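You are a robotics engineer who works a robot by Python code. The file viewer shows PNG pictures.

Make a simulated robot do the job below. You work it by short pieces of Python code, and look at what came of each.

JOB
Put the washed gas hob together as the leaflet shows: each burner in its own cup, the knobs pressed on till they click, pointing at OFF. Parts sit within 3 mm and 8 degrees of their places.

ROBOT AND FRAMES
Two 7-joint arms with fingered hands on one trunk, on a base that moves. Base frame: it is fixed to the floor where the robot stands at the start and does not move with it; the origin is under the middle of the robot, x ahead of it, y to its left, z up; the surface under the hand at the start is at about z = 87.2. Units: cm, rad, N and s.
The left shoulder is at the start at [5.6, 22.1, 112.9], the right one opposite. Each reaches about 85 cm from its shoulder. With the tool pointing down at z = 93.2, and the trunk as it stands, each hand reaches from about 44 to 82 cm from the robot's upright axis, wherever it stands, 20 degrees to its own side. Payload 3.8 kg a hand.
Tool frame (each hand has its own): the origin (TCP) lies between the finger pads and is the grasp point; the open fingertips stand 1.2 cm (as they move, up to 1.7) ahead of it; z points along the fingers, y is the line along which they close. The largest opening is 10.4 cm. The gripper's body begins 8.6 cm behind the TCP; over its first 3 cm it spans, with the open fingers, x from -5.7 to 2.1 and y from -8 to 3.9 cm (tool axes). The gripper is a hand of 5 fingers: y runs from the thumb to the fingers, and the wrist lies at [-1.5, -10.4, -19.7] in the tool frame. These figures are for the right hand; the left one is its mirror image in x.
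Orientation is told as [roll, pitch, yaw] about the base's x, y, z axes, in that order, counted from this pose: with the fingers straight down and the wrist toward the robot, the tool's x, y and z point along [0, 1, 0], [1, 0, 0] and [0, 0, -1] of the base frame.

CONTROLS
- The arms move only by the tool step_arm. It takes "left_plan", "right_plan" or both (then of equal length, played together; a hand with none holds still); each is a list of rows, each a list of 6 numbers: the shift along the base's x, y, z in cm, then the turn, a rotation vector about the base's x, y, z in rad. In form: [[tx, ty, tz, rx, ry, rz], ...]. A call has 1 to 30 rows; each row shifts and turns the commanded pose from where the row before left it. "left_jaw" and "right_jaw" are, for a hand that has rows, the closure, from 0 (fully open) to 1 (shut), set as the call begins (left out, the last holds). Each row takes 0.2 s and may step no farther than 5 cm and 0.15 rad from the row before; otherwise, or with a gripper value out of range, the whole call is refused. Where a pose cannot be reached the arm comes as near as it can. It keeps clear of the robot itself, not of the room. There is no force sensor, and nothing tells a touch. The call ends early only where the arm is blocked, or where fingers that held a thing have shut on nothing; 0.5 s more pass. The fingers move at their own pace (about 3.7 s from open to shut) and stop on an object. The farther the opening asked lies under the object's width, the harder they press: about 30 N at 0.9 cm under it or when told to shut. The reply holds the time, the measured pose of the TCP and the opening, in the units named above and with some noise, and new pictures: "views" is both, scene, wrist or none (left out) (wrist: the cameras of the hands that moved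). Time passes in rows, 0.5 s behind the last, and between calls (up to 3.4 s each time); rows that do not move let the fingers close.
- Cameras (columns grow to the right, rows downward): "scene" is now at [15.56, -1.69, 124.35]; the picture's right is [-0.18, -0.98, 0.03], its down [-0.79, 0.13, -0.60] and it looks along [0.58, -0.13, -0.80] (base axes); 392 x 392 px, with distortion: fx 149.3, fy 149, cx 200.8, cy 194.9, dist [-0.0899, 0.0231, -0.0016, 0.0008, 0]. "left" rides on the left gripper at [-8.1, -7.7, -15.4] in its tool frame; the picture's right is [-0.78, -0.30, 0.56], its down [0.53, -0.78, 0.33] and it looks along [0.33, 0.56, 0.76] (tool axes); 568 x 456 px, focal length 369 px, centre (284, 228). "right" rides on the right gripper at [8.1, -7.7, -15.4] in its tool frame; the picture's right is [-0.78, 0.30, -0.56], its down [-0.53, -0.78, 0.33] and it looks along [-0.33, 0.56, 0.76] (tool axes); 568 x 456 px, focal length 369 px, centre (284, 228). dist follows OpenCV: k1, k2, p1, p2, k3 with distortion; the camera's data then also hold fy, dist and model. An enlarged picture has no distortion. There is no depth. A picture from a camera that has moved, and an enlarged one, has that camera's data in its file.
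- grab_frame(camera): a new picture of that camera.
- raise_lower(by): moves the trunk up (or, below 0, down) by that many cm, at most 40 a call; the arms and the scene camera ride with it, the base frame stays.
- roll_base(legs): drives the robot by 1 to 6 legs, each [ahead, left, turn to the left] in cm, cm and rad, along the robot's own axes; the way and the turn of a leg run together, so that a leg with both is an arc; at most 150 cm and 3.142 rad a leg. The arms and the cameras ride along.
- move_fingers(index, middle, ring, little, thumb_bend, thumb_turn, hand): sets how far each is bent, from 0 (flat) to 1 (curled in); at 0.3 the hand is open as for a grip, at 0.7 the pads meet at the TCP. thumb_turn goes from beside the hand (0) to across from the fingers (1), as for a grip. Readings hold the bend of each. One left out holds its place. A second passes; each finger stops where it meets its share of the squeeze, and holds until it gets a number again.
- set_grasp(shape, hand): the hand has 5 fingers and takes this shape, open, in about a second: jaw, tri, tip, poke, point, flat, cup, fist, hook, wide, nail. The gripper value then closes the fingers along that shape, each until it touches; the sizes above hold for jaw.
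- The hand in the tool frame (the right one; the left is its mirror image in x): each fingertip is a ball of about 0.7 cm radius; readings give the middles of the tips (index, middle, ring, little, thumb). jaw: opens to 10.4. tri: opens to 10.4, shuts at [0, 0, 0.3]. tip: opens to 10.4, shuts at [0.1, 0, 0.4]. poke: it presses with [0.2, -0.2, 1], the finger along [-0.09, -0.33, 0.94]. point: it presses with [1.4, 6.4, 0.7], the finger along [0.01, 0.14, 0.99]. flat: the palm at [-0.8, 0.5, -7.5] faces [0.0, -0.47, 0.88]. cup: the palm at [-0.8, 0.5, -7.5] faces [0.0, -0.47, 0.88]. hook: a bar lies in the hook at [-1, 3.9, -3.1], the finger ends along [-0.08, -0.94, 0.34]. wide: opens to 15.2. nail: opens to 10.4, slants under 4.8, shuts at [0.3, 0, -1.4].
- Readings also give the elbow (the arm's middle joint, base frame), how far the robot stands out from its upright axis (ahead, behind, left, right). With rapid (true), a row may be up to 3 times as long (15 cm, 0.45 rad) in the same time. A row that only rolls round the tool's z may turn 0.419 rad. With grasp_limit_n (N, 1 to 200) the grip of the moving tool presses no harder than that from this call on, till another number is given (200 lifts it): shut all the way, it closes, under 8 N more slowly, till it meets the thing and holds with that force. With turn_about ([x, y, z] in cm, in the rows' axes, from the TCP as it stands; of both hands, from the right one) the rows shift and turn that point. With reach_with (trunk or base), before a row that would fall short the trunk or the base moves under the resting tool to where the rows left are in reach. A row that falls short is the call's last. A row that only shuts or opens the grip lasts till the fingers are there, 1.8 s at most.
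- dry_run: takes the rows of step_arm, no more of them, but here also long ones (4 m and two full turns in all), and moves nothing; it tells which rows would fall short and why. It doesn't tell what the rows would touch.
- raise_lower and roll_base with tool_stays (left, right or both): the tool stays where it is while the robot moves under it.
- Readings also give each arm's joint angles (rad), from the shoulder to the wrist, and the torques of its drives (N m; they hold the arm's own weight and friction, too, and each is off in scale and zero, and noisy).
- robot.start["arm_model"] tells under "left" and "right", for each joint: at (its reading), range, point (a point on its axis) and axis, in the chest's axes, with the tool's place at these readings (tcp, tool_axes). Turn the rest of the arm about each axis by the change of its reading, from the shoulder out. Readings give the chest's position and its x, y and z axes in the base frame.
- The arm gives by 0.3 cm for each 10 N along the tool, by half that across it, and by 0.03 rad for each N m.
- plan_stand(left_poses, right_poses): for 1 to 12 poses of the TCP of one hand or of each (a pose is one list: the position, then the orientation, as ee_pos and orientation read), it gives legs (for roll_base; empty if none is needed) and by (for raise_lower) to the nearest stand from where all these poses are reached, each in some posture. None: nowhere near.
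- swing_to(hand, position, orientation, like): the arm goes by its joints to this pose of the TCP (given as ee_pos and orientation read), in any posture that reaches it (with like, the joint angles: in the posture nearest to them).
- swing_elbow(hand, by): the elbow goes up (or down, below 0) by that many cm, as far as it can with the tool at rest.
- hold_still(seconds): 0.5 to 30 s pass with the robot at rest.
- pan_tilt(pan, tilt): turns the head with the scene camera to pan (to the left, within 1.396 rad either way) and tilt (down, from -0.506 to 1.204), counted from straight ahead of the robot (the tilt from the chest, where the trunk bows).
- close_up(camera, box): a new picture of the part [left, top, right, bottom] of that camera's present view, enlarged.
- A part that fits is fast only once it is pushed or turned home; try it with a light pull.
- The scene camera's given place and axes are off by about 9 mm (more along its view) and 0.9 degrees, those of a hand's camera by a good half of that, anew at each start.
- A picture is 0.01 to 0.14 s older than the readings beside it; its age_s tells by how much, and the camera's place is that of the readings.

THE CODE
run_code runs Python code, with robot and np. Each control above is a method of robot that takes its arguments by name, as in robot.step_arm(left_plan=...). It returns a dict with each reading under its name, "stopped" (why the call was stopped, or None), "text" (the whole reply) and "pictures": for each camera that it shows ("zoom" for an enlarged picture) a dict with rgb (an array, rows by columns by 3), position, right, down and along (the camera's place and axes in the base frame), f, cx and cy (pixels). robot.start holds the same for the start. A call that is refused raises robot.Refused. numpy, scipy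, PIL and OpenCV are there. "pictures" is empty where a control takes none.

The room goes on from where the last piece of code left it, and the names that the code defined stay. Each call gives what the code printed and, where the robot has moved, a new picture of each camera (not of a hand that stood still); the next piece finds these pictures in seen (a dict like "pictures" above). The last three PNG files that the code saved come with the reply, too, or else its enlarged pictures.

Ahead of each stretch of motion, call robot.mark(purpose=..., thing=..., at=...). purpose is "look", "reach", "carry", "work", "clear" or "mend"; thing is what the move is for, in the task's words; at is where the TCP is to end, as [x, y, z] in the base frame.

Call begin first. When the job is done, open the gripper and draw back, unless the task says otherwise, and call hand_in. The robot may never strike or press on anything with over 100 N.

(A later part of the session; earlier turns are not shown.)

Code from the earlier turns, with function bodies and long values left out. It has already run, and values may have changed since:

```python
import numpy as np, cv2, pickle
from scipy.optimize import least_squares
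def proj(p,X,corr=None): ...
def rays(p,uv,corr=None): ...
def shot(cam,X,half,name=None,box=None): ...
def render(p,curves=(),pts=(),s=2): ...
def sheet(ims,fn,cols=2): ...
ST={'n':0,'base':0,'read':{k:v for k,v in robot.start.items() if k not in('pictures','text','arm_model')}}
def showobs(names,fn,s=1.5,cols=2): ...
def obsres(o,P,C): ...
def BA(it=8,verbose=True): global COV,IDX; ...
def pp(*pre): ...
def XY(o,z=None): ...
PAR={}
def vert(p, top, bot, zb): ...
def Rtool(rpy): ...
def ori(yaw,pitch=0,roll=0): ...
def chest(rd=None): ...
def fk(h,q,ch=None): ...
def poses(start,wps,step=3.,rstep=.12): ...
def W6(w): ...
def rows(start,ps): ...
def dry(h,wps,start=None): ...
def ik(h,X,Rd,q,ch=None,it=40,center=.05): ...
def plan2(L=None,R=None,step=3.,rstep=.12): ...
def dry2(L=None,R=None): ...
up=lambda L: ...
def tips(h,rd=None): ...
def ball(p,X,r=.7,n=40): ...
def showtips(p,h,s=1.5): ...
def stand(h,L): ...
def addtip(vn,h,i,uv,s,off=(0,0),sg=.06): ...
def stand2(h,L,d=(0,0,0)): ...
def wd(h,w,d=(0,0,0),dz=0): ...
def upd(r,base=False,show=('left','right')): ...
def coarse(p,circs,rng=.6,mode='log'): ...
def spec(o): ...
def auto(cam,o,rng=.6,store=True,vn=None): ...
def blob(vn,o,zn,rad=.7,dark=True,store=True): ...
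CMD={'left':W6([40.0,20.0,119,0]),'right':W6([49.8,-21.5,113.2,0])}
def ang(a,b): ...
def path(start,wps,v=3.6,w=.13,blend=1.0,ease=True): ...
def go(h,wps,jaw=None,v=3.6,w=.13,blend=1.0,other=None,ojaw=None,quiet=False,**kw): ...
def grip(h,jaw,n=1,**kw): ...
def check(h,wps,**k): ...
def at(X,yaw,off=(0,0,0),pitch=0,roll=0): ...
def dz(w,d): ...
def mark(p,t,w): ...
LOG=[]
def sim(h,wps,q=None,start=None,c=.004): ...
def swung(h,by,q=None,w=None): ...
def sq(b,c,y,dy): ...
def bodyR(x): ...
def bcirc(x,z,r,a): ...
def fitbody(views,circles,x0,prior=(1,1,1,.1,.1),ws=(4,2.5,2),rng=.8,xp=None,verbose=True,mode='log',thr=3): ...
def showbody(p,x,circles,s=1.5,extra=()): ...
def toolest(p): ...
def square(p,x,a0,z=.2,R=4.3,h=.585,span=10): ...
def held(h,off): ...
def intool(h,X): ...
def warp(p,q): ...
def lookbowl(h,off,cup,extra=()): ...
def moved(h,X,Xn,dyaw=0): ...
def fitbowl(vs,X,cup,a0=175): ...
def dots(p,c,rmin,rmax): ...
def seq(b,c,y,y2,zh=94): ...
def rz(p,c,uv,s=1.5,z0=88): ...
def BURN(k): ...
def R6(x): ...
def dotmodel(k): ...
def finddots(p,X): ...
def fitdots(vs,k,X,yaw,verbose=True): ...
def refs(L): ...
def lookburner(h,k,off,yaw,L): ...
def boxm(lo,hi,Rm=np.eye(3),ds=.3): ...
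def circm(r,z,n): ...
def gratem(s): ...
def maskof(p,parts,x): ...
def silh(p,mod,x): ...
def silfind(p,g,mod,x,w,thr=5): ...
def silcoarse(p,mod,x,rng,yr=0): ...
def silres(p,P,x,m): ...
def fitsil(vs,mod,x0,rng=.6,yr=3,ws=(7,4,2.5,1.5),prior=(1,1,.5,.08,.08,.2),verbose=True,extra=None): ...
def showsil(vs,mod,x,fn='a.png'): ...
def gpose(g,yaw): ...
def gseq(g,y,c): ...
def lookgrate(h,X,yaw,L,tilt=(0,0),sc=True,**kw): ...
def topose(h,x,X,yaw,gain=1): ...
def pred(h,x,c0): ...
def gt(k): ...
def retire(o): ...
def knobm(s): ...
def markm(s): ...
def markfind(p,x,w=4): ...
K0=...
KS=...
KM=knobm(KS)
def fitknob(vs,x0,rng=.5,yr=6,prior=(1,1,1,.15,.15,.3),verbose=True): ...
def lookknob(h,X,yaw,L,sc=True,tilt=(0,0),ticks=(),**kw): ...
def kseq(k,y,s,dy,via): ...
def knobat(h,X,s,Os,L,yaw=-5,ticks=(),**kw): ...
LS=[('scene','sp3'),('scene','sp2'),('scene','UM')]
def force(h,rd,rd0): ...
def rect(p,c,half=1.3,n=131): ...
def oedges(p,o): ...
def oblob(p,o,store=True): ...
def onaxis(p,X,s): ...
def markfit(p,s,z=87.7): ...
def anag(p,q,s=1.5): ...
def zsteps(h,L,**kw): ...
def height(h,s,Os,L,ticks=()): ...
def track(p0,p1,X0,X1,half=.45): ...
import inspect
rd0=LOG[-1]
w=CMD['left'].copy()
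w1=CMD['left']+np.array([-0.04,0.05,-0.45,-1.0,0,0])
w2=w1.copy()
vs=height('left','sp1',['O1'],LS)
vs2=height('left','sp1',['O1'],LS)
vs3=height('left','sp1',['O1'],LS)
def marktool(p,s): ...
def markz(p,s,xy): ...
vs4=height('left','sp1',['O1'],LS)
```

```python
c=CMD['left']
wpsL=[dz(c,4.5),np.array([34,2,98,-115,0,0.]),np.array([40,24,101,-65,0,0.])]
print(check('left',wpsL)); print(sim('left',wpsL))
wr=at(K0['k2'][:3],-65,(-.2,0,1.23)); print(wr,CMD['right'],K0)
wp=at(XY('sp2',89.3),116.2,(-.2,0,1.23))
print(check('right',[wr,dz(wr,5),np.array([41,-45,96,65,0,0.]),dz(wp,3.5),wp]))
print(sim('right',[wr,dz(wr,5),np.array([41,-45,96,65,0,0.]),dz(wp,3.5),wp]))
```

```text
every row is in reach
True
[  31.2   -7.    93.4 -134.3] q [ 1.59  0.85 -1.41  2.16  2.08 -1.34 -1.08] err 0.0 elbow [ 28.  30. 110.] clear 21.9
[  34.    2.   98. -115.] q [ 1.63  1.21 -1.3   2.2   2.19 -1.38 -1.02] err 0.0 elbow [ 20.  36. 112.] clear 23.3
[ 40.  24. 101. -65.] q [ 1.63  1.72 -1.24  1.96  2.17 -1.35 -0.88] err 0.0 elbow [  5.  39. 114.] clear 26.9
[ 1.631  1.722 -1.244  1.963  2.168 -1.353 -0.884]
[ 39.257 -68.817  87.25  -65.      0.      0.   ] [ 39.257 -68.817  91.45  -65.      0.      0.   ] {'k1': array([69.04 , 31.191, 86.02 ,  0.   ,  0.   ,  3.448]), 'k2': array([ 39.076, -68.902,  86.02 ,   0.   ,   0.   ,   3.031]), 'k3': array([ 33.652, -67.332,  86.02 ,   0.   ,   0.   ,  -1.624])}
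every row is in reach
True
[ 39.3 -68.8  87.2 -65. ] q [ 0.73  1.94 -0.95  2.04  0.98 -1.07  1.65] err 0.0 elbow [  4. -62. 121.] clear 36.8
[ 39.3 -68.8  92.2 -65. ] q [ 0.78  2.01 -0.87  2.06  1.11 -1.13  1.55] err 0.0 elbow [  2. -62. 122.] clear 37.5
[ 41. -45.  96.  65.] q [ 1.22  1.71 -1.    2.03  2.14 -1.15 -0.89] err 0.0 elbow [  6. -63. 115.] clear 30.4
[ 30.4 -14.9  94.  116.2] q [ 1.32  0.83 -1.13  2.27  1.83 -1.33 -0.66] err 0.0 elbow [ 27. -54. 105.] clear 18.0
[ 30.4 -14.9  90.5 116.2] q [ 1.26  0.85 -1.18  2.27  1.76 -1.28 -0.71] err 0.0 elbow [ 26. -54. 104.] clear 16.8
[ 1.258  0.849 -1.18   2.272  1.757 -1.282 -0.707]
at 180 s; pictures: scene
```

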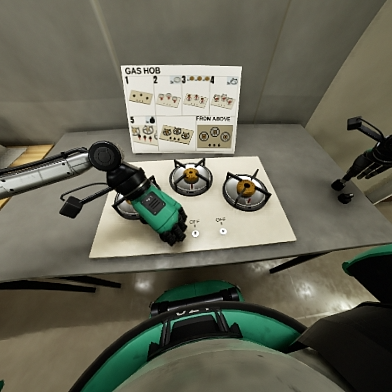

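```python
mark('clear','left knob',wpsL[-1])
zsteps('left',[-0.12,0,0],left_jaw=1-5.4/15.2)
assert ST['read']['left_finger_gap']>4.4
go('left',wpsL,v=[1.8,3.6,3.6])
refs([('scene','sp3'),('scene','sp2'),('scene','UM'),('scene','UL'),('scene','US')])
p=shot('scene',XY('sp1',88.8),3.4)
x=fitknob([p],np.r_[XY('sp1',87.6),0,0,np.radians(-5)],prior=(1,1,1,.001,.001,1))
print(x[:2]-XY('sp1'),x[2]-PAR['col.z'],np.degrees(x[3:])); markfit(p,'sp1')
sheet([render(p,pts=[silh(p,KM,x)[1],silh(p,markm(KS),x)[1]],s=2),render(p,s=2)],'a.png')
```

```text
st 88 t 181.1 stopped: None
left [30.96, -7.08, 88.89] [   0.     -0.23 -134.01] gap 4.8 q [1.522, 0.853, -1.487, 2.154, 1.991, -1.274, -1.129] elbow [27.63, 30.1, 108.43] 
  tips [[-0.63, 3.31, 0.31], [1.14, 3.31, 0.32], [2.82, 3.08, 0.12], [4.27, 3.23, -1.26], [-0.16, -3.38, 0.34]] bend [0.5, 0.5, 0.52, 0.53, 0.55, 1.0] tau [12.26, -0.18, 6.46, 0.04, 0.51, 0.16, 0.05]
 cmd [  31.212   -7.014   88.73  -134.3      0.       0.   ] err [-0.252 -0.066  0.16 ] force [-0.212  0.816  0.76 ]
st 89 t 184.6 stopped: None
left [39.81, 23.87, 101.05] [ -0.23   0.06 -64.97] gap 5.3 q [1.59, 1.726, -1.204, 1.972, 2.173, -1.347, -0.878] elbow [5.0, 39.46, 114.1] 
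  tips [[-0.59, 3.37, 0.39], [1.05, 3.4, 0.5], [2.71, 3.52, 0.09], [4.29, 3.62, -1.22], [0.01, -3.52, 0.28]] bend [0.49, 0.49, 0.49, 0.49, 0.5, 1.0] tau [6.71, 1.23, 7.01, -1.6, 0.39, 0.26, 0.05]
  left cmd [ 40.  24. 101. -65.   0.   0.] err [-0.19 -0.13  0.05] rows 15
NOTE ["left joints allow a turn about the tool's z of: [1.222, -2.269]"]
s89sp3: d=[ 0.009 -0.004] dr=-0.000 n=120
s89sp2: d=[ 0.007 -0.005] dr=0.001 n=120
s89UM: d=[ 0.01  -0.004] dr=0.001 n=112
s89UL: d=[-0.006 -0.013] dr=0.004 n=112
s89US: d=[ 0.008 -0.003] dr=0.001 n=120
  v418 scene [31.235 -7.373 87.76 ] [ 0.     0.005 -4.035] 72 32 rms 0.53
[-0.053 -0.017] 0.11823440225832371 [ 0.001  0.01  -4.   ]
v418 scene st 89 mark off [-0.025 -0.015] yaw -3.5 -> over collar 0.001 side [ 0.002 -0.005] 32
at 185 s; pictures: scene, left, a.png
```

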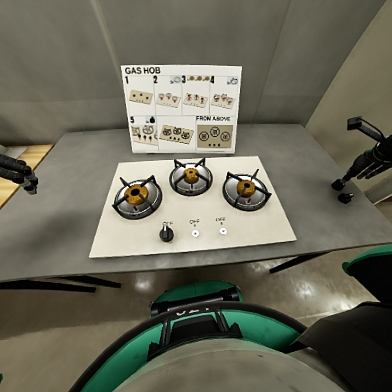

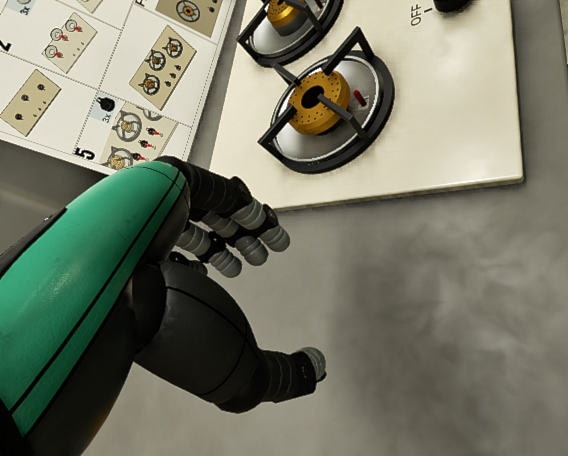

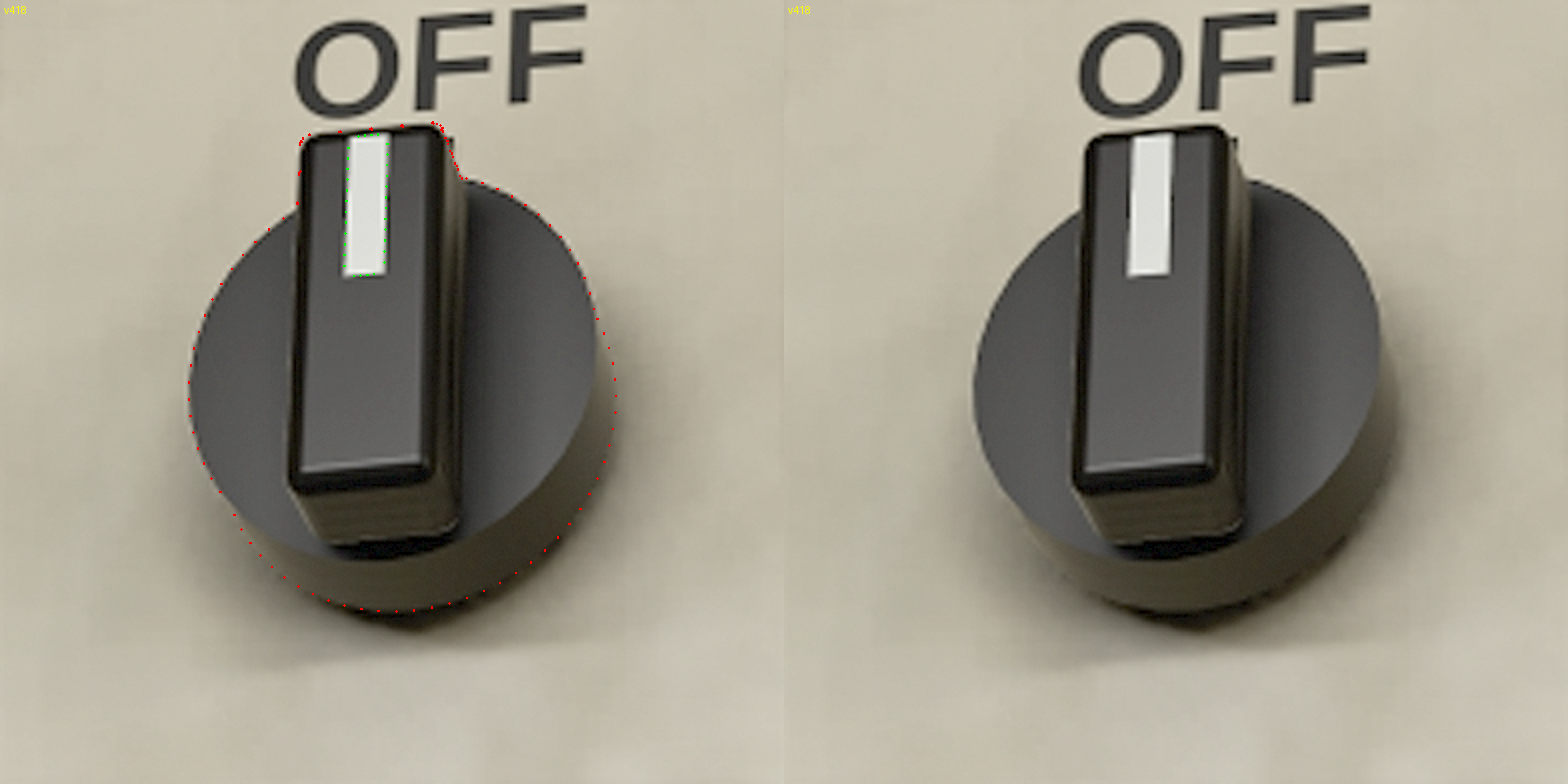

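```python
LS=[('scene','sp3'),('scene','sp2'),('scene','UM'),('scene','UL')]
x,off,vs=lookknob('right',K0['k2'][:3],np.degrees(K0['k2'][5]),LS,sc=False,yr=10)
print(x,np.degrees(x[5]),off)
p=shot('scene',K0['k2'][:3]+[-2,0,2],8)
q=shot('right',K0['k2'][:3]+[-1.5,0,2],8)
sheet([render(vs[0],pts=[silh(vs[0],KM,x)[1],silh(vs[0],markm(KS),x)[1]],s=1.5),render(p,s=1.7),render(q,s=1.5)],'a.png')
print(tips('right'))
```

```text
s89sp3: d=[ 0.    -0.001] dr=-0.000 n=120
s89sp2: d=[-0. -0.] dr=0.001 n=120
s89UM: d=[-0.001  0.   ] dr=0.001 n=112
s89UL: d=[-0.002 -0.002] dr=0.005 n=112
  v419 right [ 38.836 -69.094  86.047] [  0.009   0.022 173.853] 102 32 rms 0.57
tool est-cmd [-0.152 -0.229  0.11 ] in tool [-0.273 -0.059  5.511]
[ 38.837 -69.093  86.049  -0.001   0.      3.037] 173.98185009648574 [-0.273 -0.059  5.511]
[[ 41.134 -71.751  91.166]
 [ 39.551 -72.499  91.148]
 [ 38.088 -73.169  91.479]
 [ 36.746 -74.027  92.741]
 [ 37.758 -65.899  91.233]]
at 185 s; pictures: a.png
```

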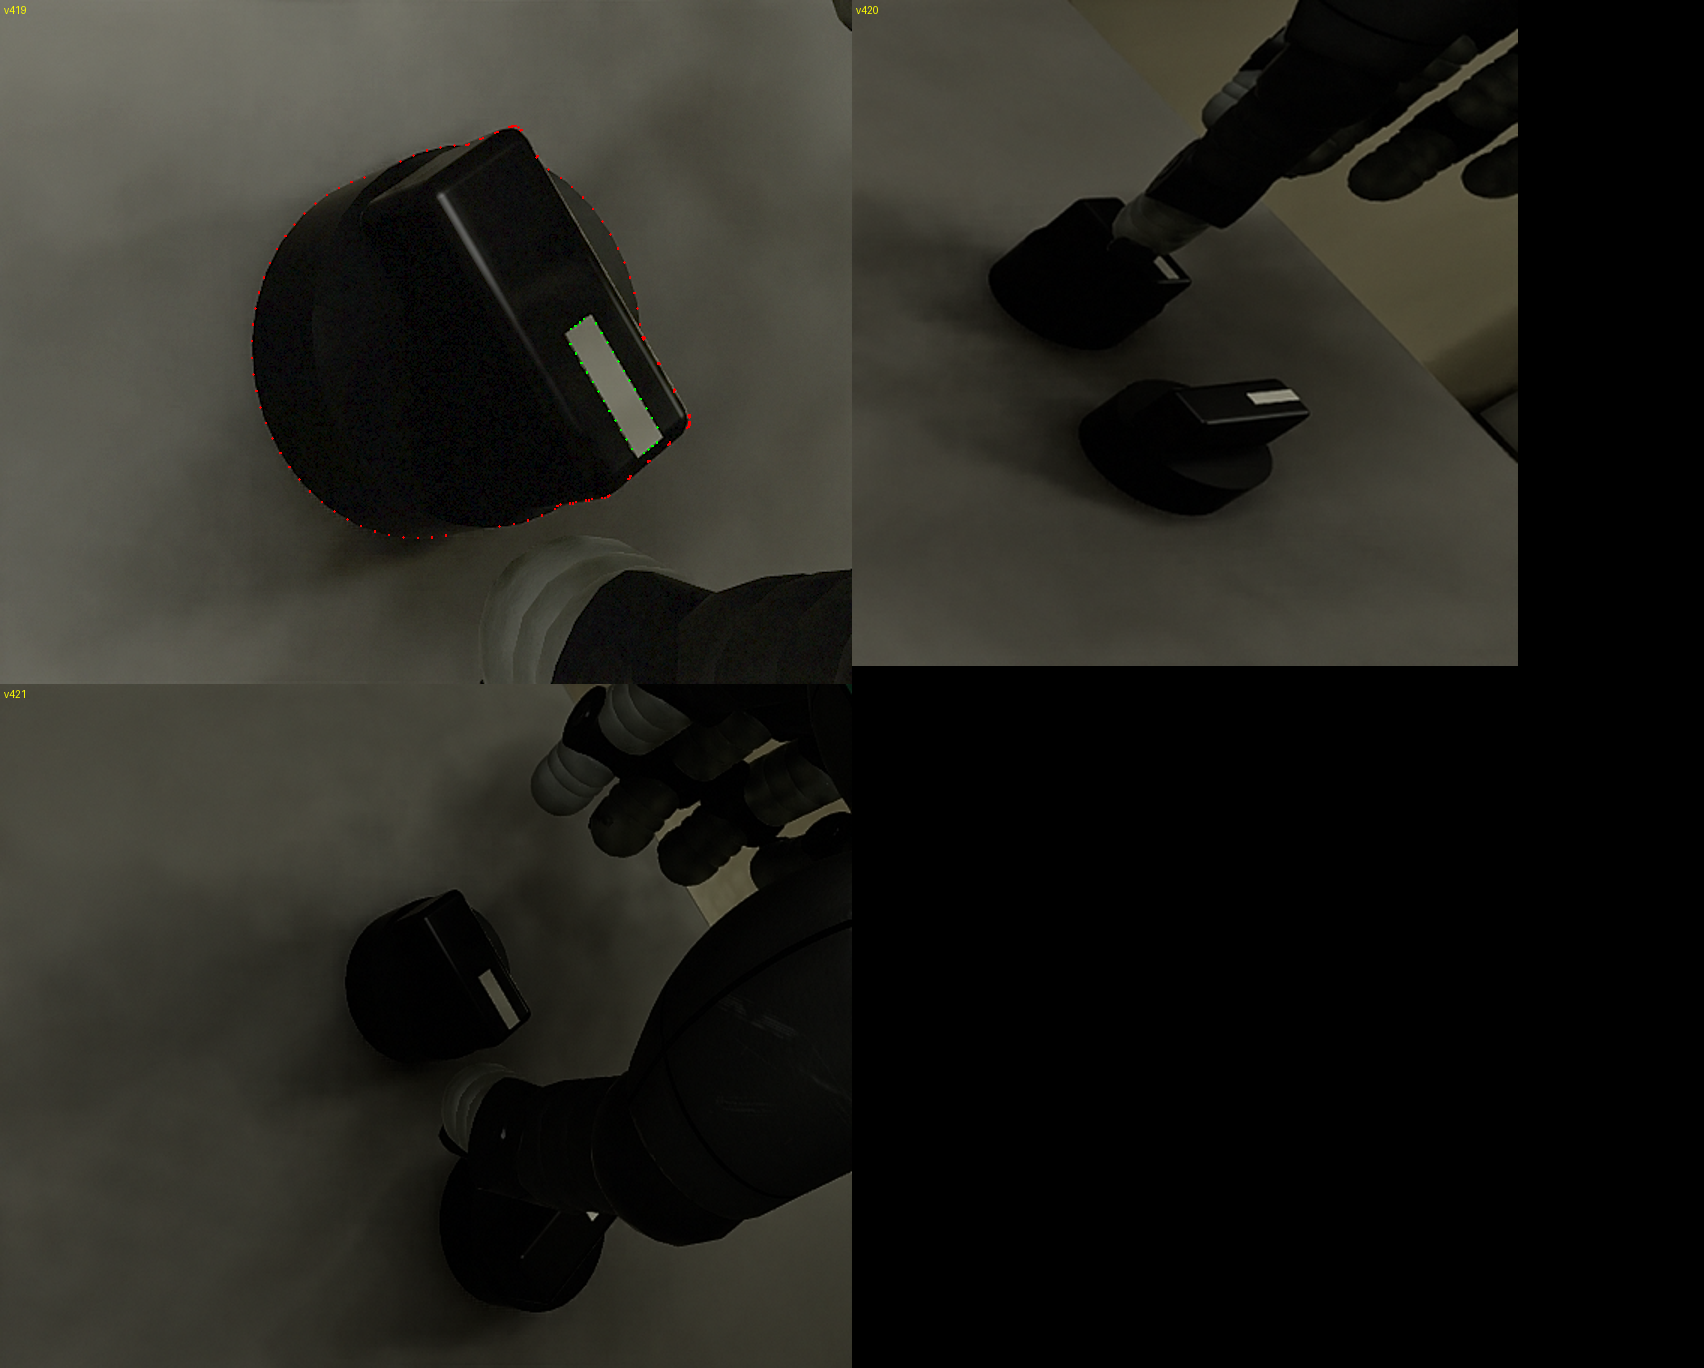

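```python
wr=dz(CMD['right'],-4.26)
mark('reach','middle knob',wr)
go('right',[wr],v=1.4)
grip('right',1-2.0/10.4,1,grasp_limit_n=30)
x,off,vs=lookknob('right',held('right',(-.27,-.06,1.25))+[-.15,-.23,.1],174,LS,sc=False,yr=15)
print(x,np.degrees(x[3:]),off)
p=shot('scene',K0['k2'][:3]+[-2,0,2],6)
sheet([render(vs[0],pts=[silh(vs[0],KM,x)[1],silh(vs[0],markm(KS),x)[1]],s=1.5),render(p,s=1.7)],'a.png')
```

```text
st 90 t 186.1 stopped: None
right [39.26, -68.78, 87.26] [  0.06   0.17 -64.92] gap 5.13 q [0.73, 1.946, -0.949, 2.035, 0.991, -1.059, 1.648] elbow [3.3, -62.2, 120.76] 
  tips [[0.58, 3.36, 0.38], [-1.17, 3.37, 0.4], [-2.78, 3.36, 0.07], [-4.36, 3.57, -1.19], [-0.01, -3.37, 0.32]] bend [0.49, 0.49, 0.49, 0.49, 0.52, 1.0] tau [4.44, 7.57, 7.68, -2.87, -1.19, 0.01, -0.07]
  right cmd [ 39.257 -68.817  87.19  -65.      0.      0.   ] err [0.003 0.037 0.07 ] rows 6
NOTE ["right joints allow a turn about the tool's z of: [1.222, -0.698]"]
st 91 t 187.4 stopped: None
right [39.25, -68.8, 87.28] [ -0.06   0.06 -65.03] gap 2.58 q [0.73, 1.946, -0.949, 2.035, 0.991, -1.059, 1.648] elbow [3.3, -62.2, 120.76] 
  tips [[0.61, 2.2, 0.44], [-1.08, 2.25, 0.37], [-2.84, 1.69, 0.04], [-4.37, 1.79, -1.13], [-0.03, -1.98, 0.14]] bend [0.58, 0.58, 0.62, 0.63, 0.58, 1.0] tau [4.42, 7.88, 7.74, -2.74, -1.06, -0.03, -0.14]
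  err [-0.007  0.017  0.09 ]
s91sp3: d=[-0.001 -0.003] dr=0.001 n=120
s91sp2: d=[-0.003 -0.003] dr=0.001 n=120
s91UM: d=[-0.    -0.003] dr=0.000 n=111
s91UL: d=[-0.016 -0.011] dr=0.004 n=112
  v422 right [ 38.984 -69.412  86.017] [  2.271   0.051 175.077] 91 32 rms 0.52
tool est-cmd [-0.131 -0.212  0.096] in tool [-0.291  0.29   1.263]
[ 38.987 -69.411  86.022   0.038   0.001   3.057] [  2.181   0.039 175.126] [-0.291  0.29   1.263]
at 187 s; pictures: scene, right, a.png
```

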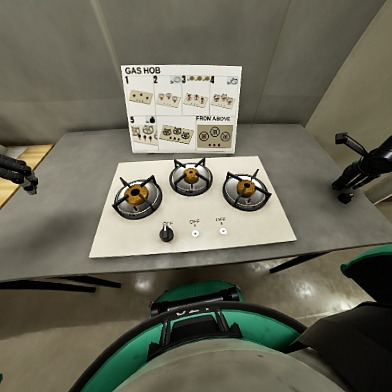

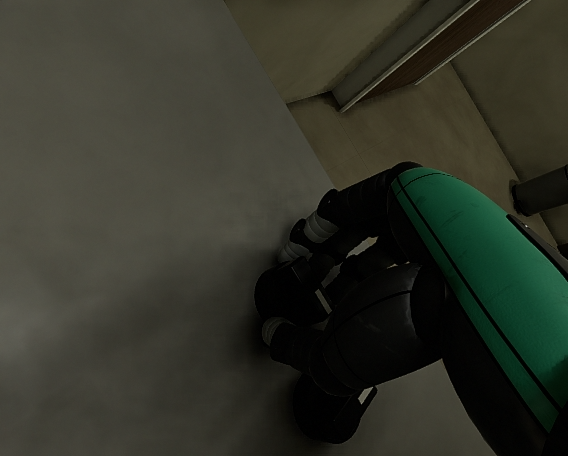

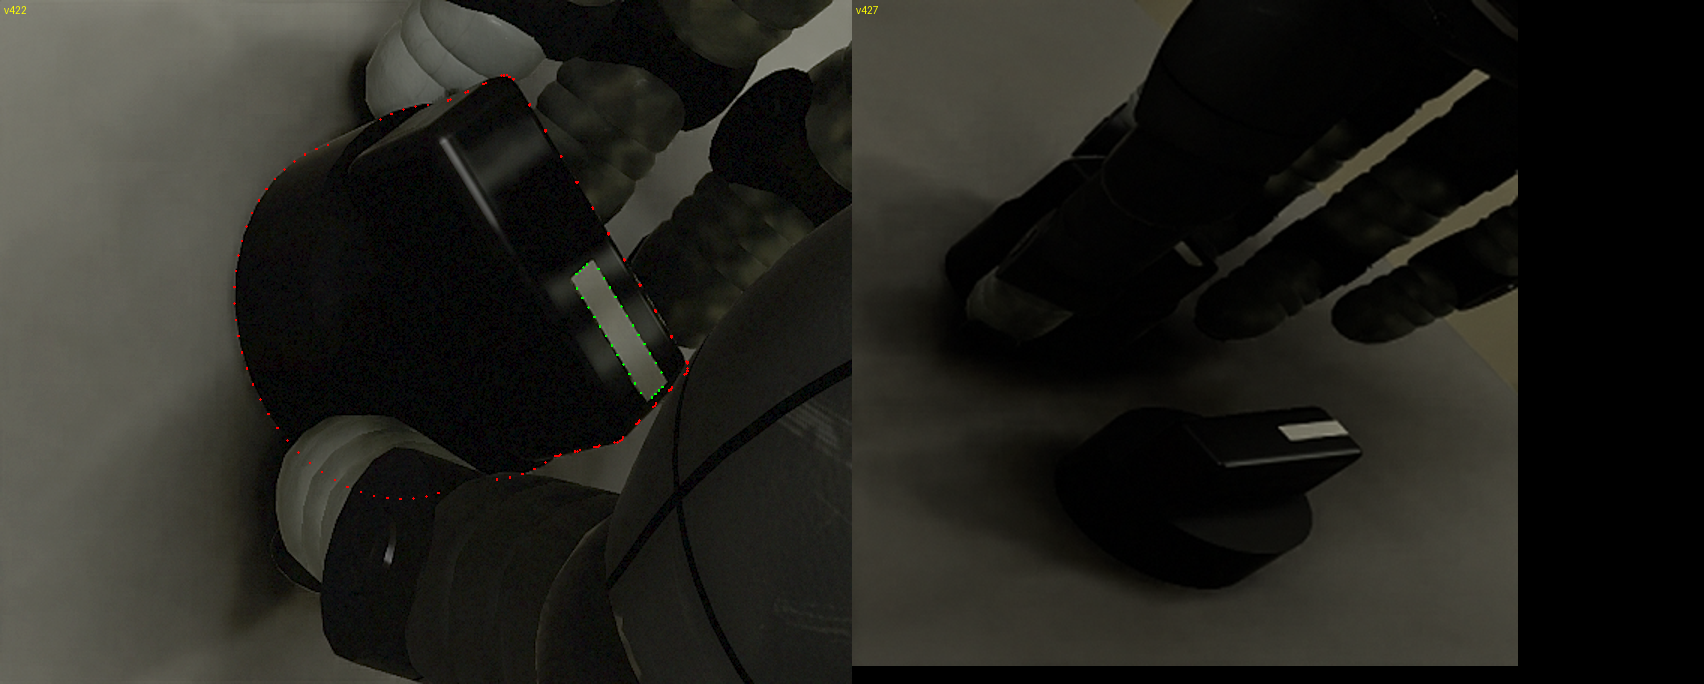

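```python
off2=off.copy()
wp=at(XY('sp2',89.3),114.9,off2)
wps=[dz(CMD['right'],5),np.array([41,-45,96,65,0,0.]),dz(wp,3.5),wp]
assert check('right',wps)
mark('carry','middle knob',wp)
go('right',wps,v=[1.8,3.6,3.6,1.2])
rd0=LOG[-1]
LS=[('scene','UL'),('scene','US')]
p=shot('scene',XY('sp2',89),12); q=shot('right',XY('sp2',88),7)
sheet([render(p,s=1.7),render(q,s=1.5)],'b.png')
```

```text
every row is in reach
st 92 t 194.5 stopped: None
right [30.77, -16.43, 93.91] [ -0.29  -0.17 113.22] gap 2.8 q [1.246, 0.892, -1.051, 2.304, 1.817, -1.34, -0.654] elbow [25.18, -55.34, 104.63] 
  tips [[0.62, 2.21, 0.4], [-1.07, 2.22, 0.38], [-2.84, 1.69, 0.04], [-4.37, 1.79, -1.13], [-0.16, -2.12, 0.27]] bend [0.59, 0.58, 0.62, 0.63, 0.58, 1.0] tau [8.86, -0.32, 6.79, 0.64, 0.5, 0.6, -0.17]
  right cmd [ 30.836 -16.213  93.865 113.221   0.      0.   ] err [-0.066 -0.217  0.045] rows 34
NOTE ["right joints allow a turn about the tool's z of: [0.524, -2.793]"]
st 93 t 195.6 stopped: None
right [30.47, -15.4, 90.7] [  0.11   0.23 114.76] gap 2.8 q [1.211, 0.86, -1.134, 2.286, 1.735, -1.3, -0.686] elbow [25.48, -54.47, 103.58] 
  tips [[0.62, 2.21, 0.4], [-1.07, 2.22, 0.38], [-2.84, 1.69, 0.04], [-4.37, 1.79, -1.13], [-0.16, -2.12, 0.27]] bend [0.59, 0.58, 0.62, 0.63, 0.58, 1.0] tau [8.94, 0.48, 7.04, 2.02, 0.42, 0.73, -0.13]
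  right cmd [ 30.483 -15.211  90.563 114.9     0.      0.   ] err [-0.013 -0.189  0.137] rows 34
NOTE ["right joints allow a turn about the tool's z of: [0.524, -2.967]"]
at 196 s; pictures: scene, right, b.png
```

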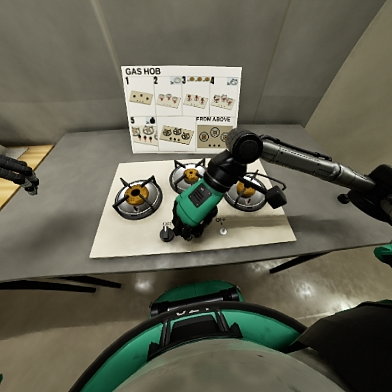

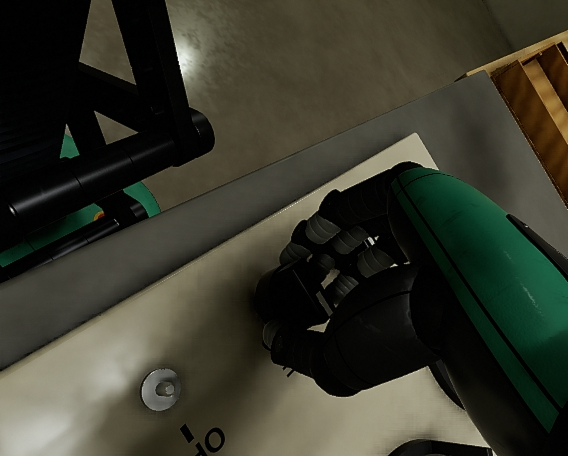

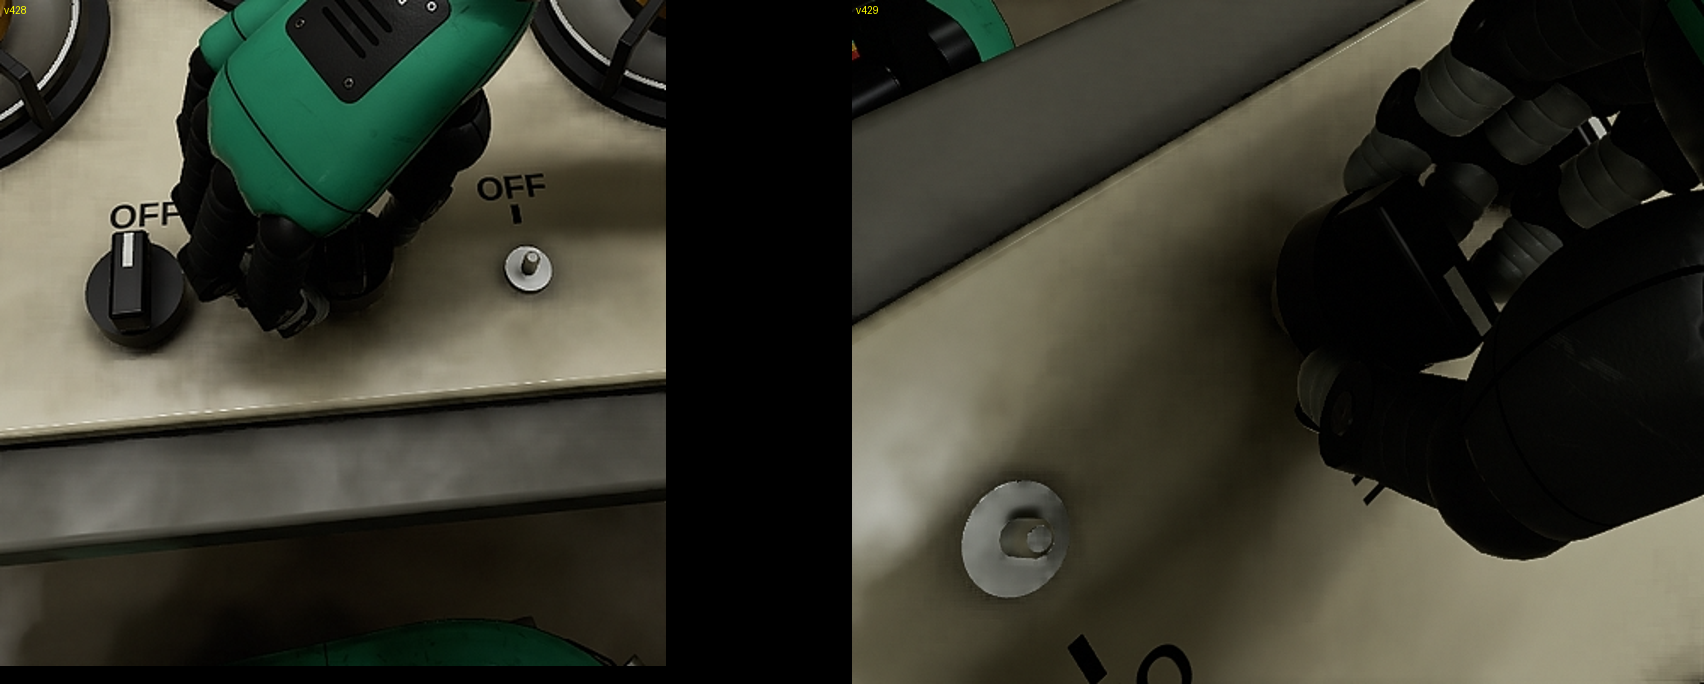

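```python
LS=[('scene','UL'),('scene','sp3')]
blob(shot('scene',XY('t3',87.2),2)['name'],'t3','hob.z')
x,off,vs=knobat('right',held('right',off2)+[0,-.2,.1],'sp2',['O3'],LS,ticks=('t3',))
```

```text
(vn, o, zn, rad=0.7, dark=True, store=True)
v430 t3 [ 0.006 -0.007] 620
v433 O3 [-0.18  0.13] score 65.7
v434 t3 [-0.165  0.12 ] 9529
s93UL: d=[-0.008 -0.014] dr=0.005 n=112
s93sp3: d=[ 0.006 -0.008] dr=-0.001 n=120
  v432 right [ 30.559 -15.116  89.399] [-1.333  0.145 -4.119] 93 32 rms 0.66
  v431 scene [ 30.582 -15.135  89.399] [-1.196  0.143 -4.013] 21 3 rms 0.61
KNOB [ 30.556 -15.133  89.436] [-1.196  0.144 -4.013] gap [0.009 0.009] off spindle [-0.057 -0.308] over collar 1.802 in tool [-0.366  0.232  1.24 ] tool est-cmd [-0.162 -0.278  0.115]
at 196 s; pictures: a.png
```

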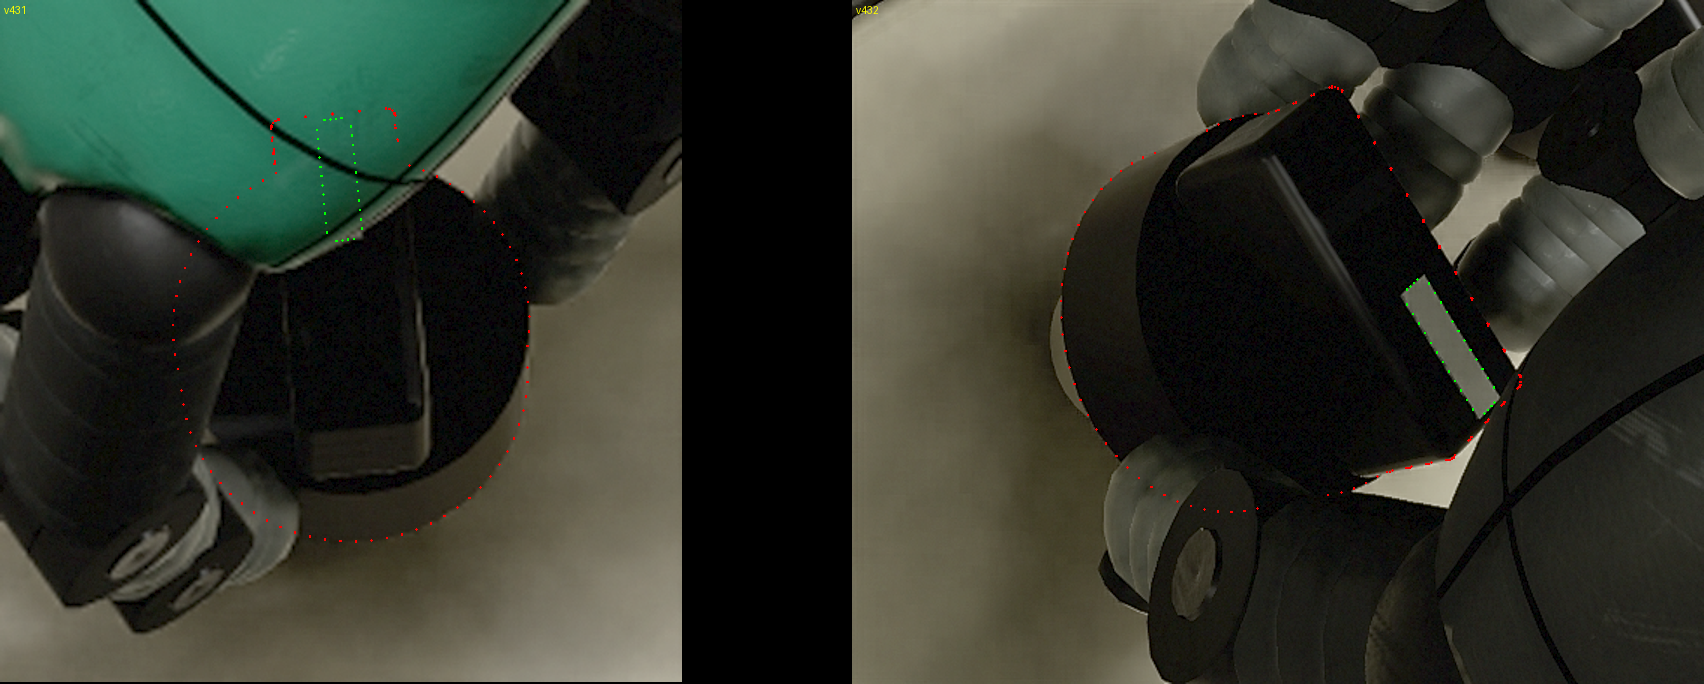

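```python
from scipy.spatial.transform import Rotation as Rot_
def aimknob(h,x,s,z,yaw=-5.07):
    c=CMD[h]; R0=Rtool(ori(*c[3:])); dR=Rot_.from_rotvec([-x[3],-x[4],np.radians(yaw)-x[5]]).as_matrix(); R1=dR@R0
    a=least_squares(lambda a:Rot_.from_matrix(Rtool(ori(*a))@R1.T).as_rotvec(),c[3:]).x
    v=R0@off; return np.r_[c[:3]+XY(s,z)-x[:3]+v-dR@v,a]
# sign check of tilt convention
xa=np.r_[0,0,0,0.1,0,0]; 
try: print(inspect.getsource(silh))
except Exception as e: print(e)
w=aimknob('right',x,'sp2',88.96); print(w,CMD['right'])
```

```text
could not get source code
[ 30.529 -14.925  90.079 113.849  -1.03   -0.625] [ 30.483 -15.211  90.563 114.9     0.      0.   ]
at 196 s; pictures: none, as the robot has not moved
```

```python
p=vs[0]; xa=np.r_[x[:3],0.2,0,0]; xb=np.r_[x[:3],0,0,0]
da=silh(p,markm(KS),xa)[1].mean(0)-silh(p,markm(KS),xb)[1].mean(0); db=proj(p,x[:3]+[0,-.2*KS[9],KS[9]])-proj(p,x[:3]+[0,0,KS[9]]); print(da,db)
assert np.linalg.norm(da-db)<.3*np.linalg.norm(db)
mark('carry','middle knob',w)
go('right',[w],v=.4)
rd0=LOG[-1]
x,off,vs=knobat('right',XY('sp2',88.96),'sp2',['O3'],LS,ticks=('t3',))
```

```text
[32.437 -3.781] [33.1   -5.403]
st 94 t 196.6 stopped: None
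right [30.49, -15.2, 90.14] [ -0.63  -0.74 113.96] gap 2.8 q [1.192, 0.873, -1.134, 2.292, 1.721, -1.271, -0.695] elbow [25.13, -54.63, 103.29] 
  tips [[0.62, 2.21, 0.4], [-1.07, 2.22, 0.38], [-2.84, 1.69, 0.04], [-4.37, 1.79, -1.13], [-0.16, -2.12, 0.27]] bend [0.59, 0.58, 0.62, 0.63, 0.58, 1.0] tau [8.76, 0.06, 7.15, 1.31, 0.38, 0.7, -0.14]
  right cmd [ 30.529 -14.925  90.079 113.849  -1.03   -0.625] err [-0.039 -0.275  0.061] rows 3
NOTE ["right joints allow a turn about the tool's z of: [0.524, -2.967]"]
v439 O3 [-0.05  0.12] score 59.6
v440 t3 [-0.051  0.112] 10971
s94UL: d=[-0.012 -0.008] dr=0.004 n=112
s94sp3: d=[ 0.003 -0.001] dr=-0.001 n=120
  v438 right [ 30.663 -14.916  89.01 ] [-0.172 -0.182 -4.939] 92 32 rms 0.6
  v437 scene [ 30.643 -14.886  89.01 ] [-0.09  -0.184 -4.913] 17 0 rms 0.54
KNOB [ 30.668 -14.889  88.969] [-0.093 -0.183 -4.913] gap [0.007 0.007] off spindle [ 0.061 -0.065] over collar 1.336 in tool [-0.36   0.215  1.234] tool est-cmd [-0.108 -0.323  0.119]
at 197 s; pictures: scene, right, a.png
```

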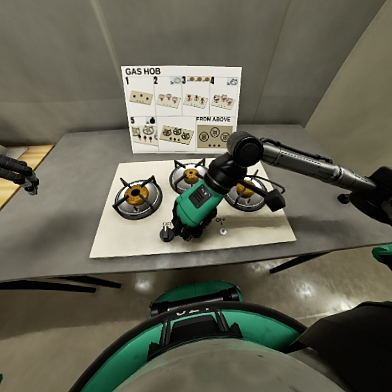

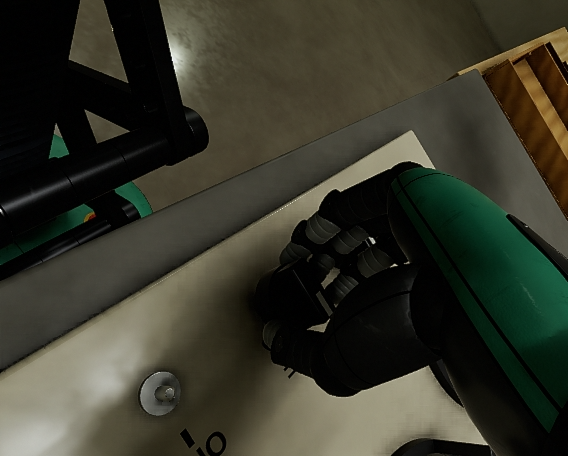

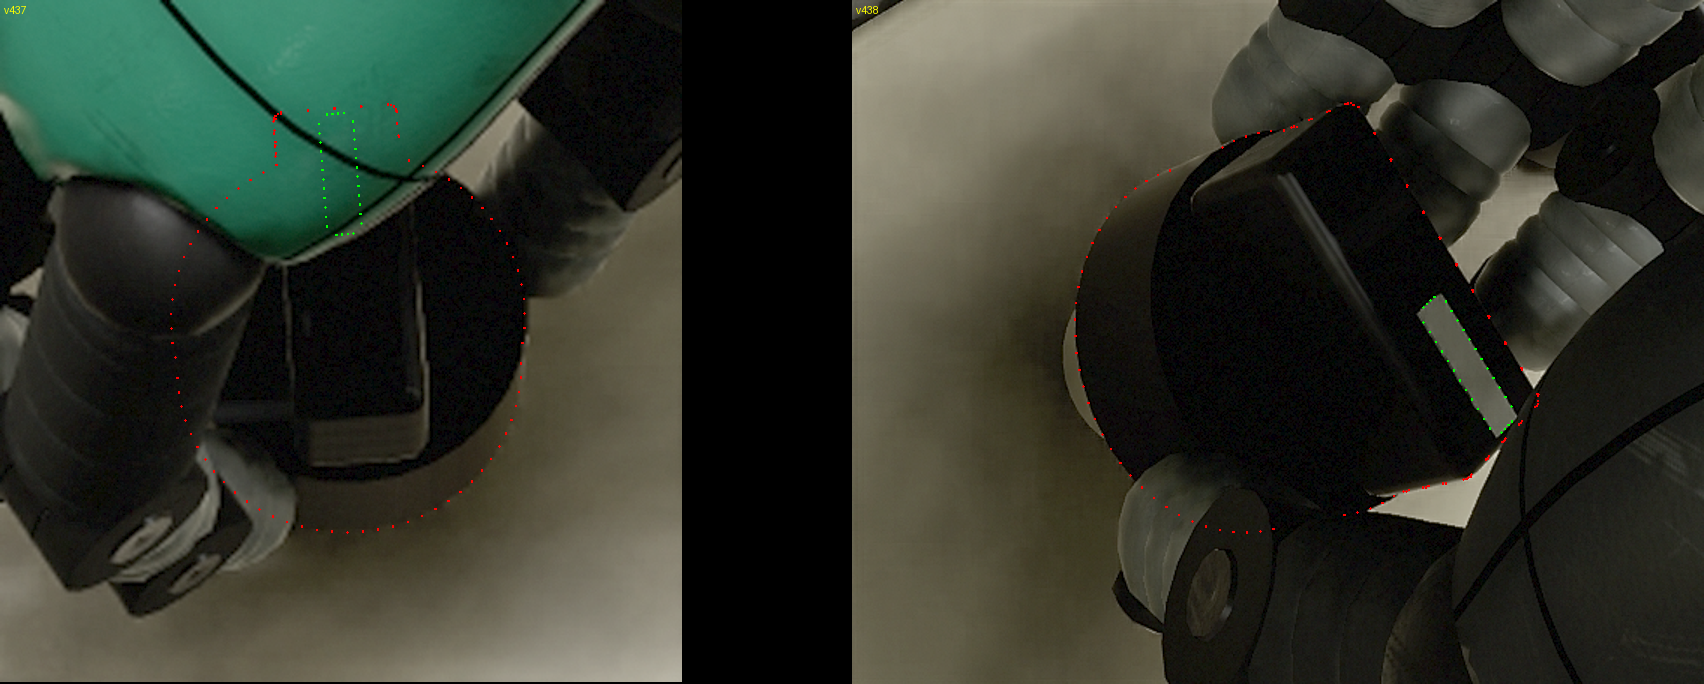

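```python
off2=off.copy()
w1=CMD['right']+np.array([-0.05,0.06,-0.15,0,0,0]); w2=w1.copy(); w2[2]=88.72; w3=w1.copy(); w3[2]=87.7
mark('work','middle knob',w3)
go('right',[w1,w2],v=0.4)
print('force',force('right',LOG[-1],rd0))
va=height('right','sp2',['O3'],LS,ticks=('t3',))
print('  in tool',markz(vs[1],'sp2',off2[:2]) if 0 else '',markz(va[1],'sp2',off2[:2]))
sheet([render(va[0],s=1.7),render(va[1],s=1.5)],'a.png')
```

```text
st 95 t 198.3 stopped: None
right [30.55, -15.17, 88.85] [ -0.63  -0.74 113.96] gap 2.86 q [1.169, 0.873, -1.152, 2.283, 1.693, -1.255, -0.714] elbow [24.79, -54.86, 102.8] 
  tips [[0.62, 2.21, 0.4], [-1.07, 2.22, 0.38], [-2.84, 1.69, 0.04], [-4.37, 1.79, -1.13], [0.1, -2.13, 0.21]] bend [0.59, 0.58, 0.62, 0.63, 0.58, 1.0] tau [8.71, 0.33, 7.18, 0.81, -0.1, 0.5, -0.17]
  right cmd [ 30.479 -14.865  88.72  113.849  -1.03   -0.625] err [ 0.071 -0.305  0.13 ] rows 6
NOTE ["right joints allow a turn about the tool's z of: [0.524, -2.967]"]
force [ 1.173 -0.175 -1.158]
v445 O3 [-0.03  0.  ] score 48.4
v446 t3 [-0.021  0.002] 11319
s95UL: d=[-0.006 -0.015] dr=0.004 n=112
s95sp3: d=[ 0.005 -0.006] dr=-0.001 n=120
v444 right st 95 mark off [0.094 0.012] yaw -4.9 -> over collar 0.122 side [ 0.075 -0.033] 32
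v444 right st 95 mark off [0.094 0.012] yaw -4.9 -> over collar 0.122 side [ 0.075 -0.033] 32
  in tool  [-0.326  0.253  1.17 ]
at 198 s; pictures: scene, right, a.png
```

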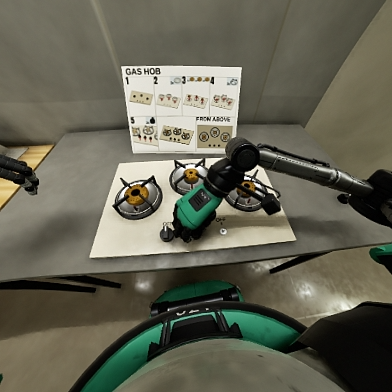

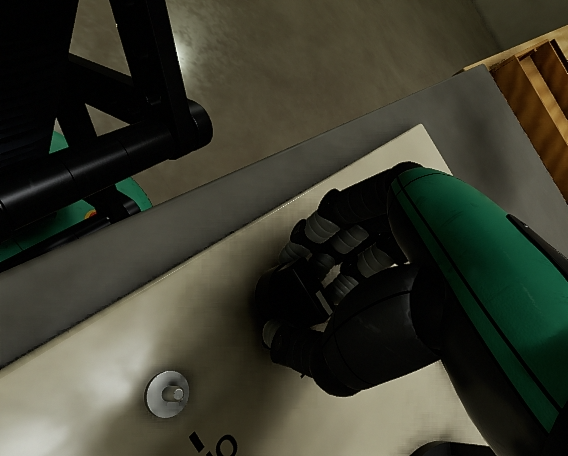

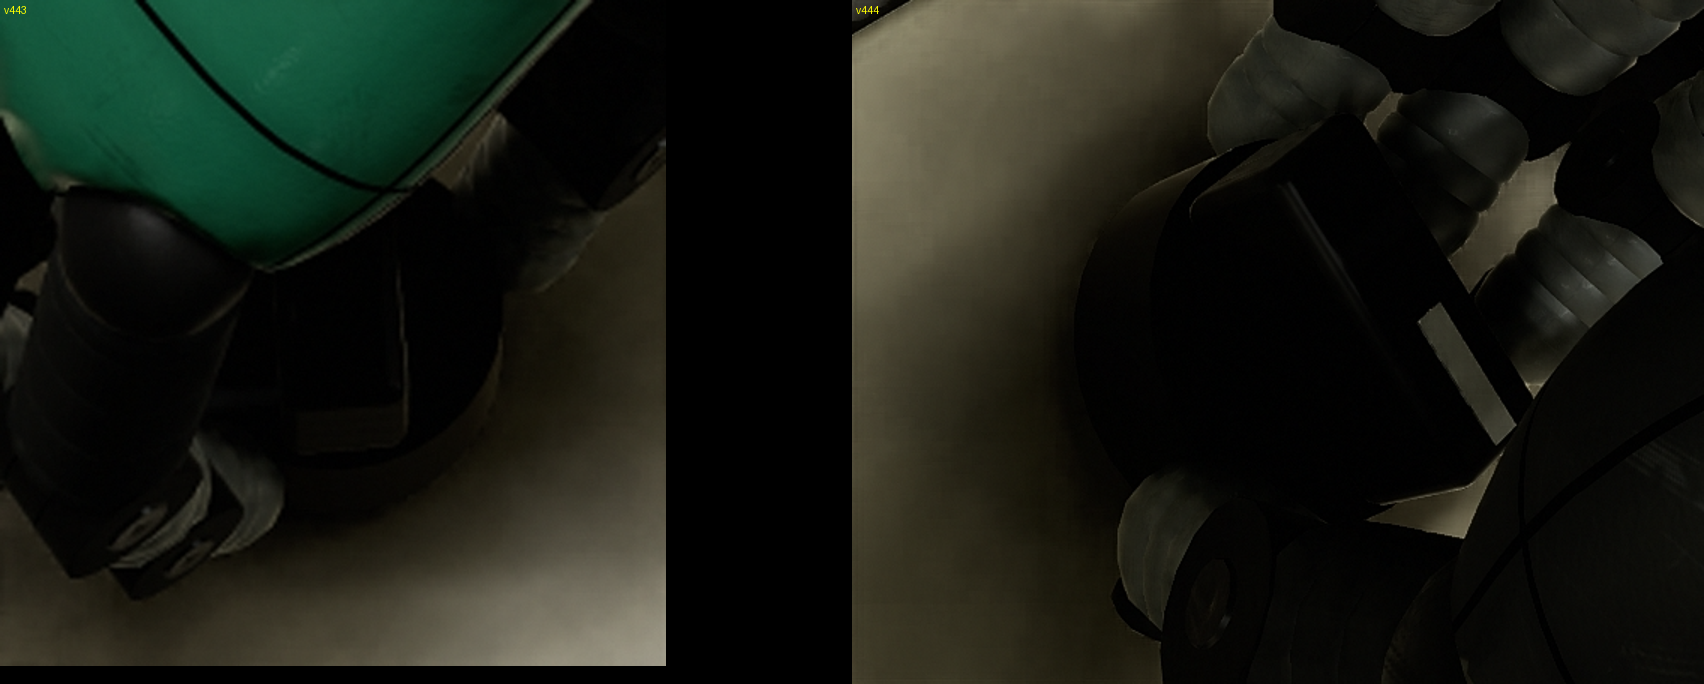

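```python
zsteps('right',[-0.35,-0.4,-0.3])
vb=height('right','sp2',['O3'],LS,ticks=('t3',)); print('  in tool',markz(vb[1],'sp2',off2[:2]))
zsteps('right',[0.5,0.4,0.15])
vc=height('right','sp2',['O3'],LS,ticks=('t3',)); print('  in tool',markz(vc[1],'sp2',off2[:2]))
sheet([render(vb[1],s=1.5),render(vc[1],s=1.5)],'a.png')
```

```text
st 96 t 199.4 stopped: None
right [30.45, -15.12, 88.61] [ -1.2   -1.2  113.79] gap 2.83 q [1.154, 0.883, -1.152, 2.288, 1.682, -1.239, -0.726] elbow [24.61, -55.07, 102.63] 
  tips [[0.62, 2.21, 0.4], [-1.16, 2.17, 0.3], [-2.84, 1.69, 0.04], [-4.37, 1.79, -1.13], [-0.01, -2.02, 0.17]] bend [0.59, 0.59, 0.62, 0.63, 0.58, 1.0] tau [4.64, 1.47, 1.83, -0.79, -1.68, -0.48, -0.29]
 cmd [ 30.479 -14.865  87.67  113.849  -1.03   -0.625] err [-0.029 -0.255  0.94 ] force [  1.142   1.967 -19.3  ]
v451 O3 [-0.04  0.14] score 44.1
v452 t3 [-0.041  0.142] 11440
s96UL: d=[0.009 0.001] dr=-0.000 n=112
s96sp3: d=[ 0.003 -0.004] dr=-0.001 n=120
v450 right st 96 mark off [-0.13  -0.033] yaw -4.7 -> over collar -0.021 side [-0.097  0.042] 28
v450 right st 96 mark off [-0.13  -0.033] yaw -4.7 -> over collar -0.021 side [-0.097  0.042] 28
  in tool [-0.262  0.322  0.942]
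st 97 t 200.4 stopped: None
right [30.51, -15.17, 88.85] [ -1.03  -1.03 114.02] gap 2.66 q [1.159, 0.88, -1.148, 2.288, 1.688, -1.248, -0.717] elbow [24.52, -54.97, 102.87] 
  tips [[0.62, 2.3, 0.3], [-1.05, 2.35, 0.39], [-2.84, 1.69, 0.04], [-4.37, 1.79, -1.13], [-0.01, -2.02, 0.17]] bend [0.58, 0.58, 0.62, 0.63, 0.58, 1.0] tau [8.98, 0.33, 7.04, 1.55, 0.32, 0.55, -0.12]
 cmd [ 30.479 -14.865  88.72  113.849  -1.03   -0.625] err [ 0.031 -0.305  0.13 ] force [-0.427 -1.148  0.679]
v457 O3 [0.14 0.17] score 45.3
v458 t3 [0.125 0.157] 11336
s97UL: d=[-0.016 -0.01 ] dr=0.003 n=112
s97sp3: d=[-0.001 -0.001] dr=-0.001 n=120
v456 right st 97 mark off [-0.027 -0.024] yaw -4.6 -> over collar 0.027 side [-0.014  0.006] 32
v456 right st 97 mark off [-0.027 -0.024] yaw -4.6 -> over collar 0.027 side [-0.014  0.006] 32
  in tool [-0.303  0.278  1.115]
at 200 s; pictures: scene, a.png
```

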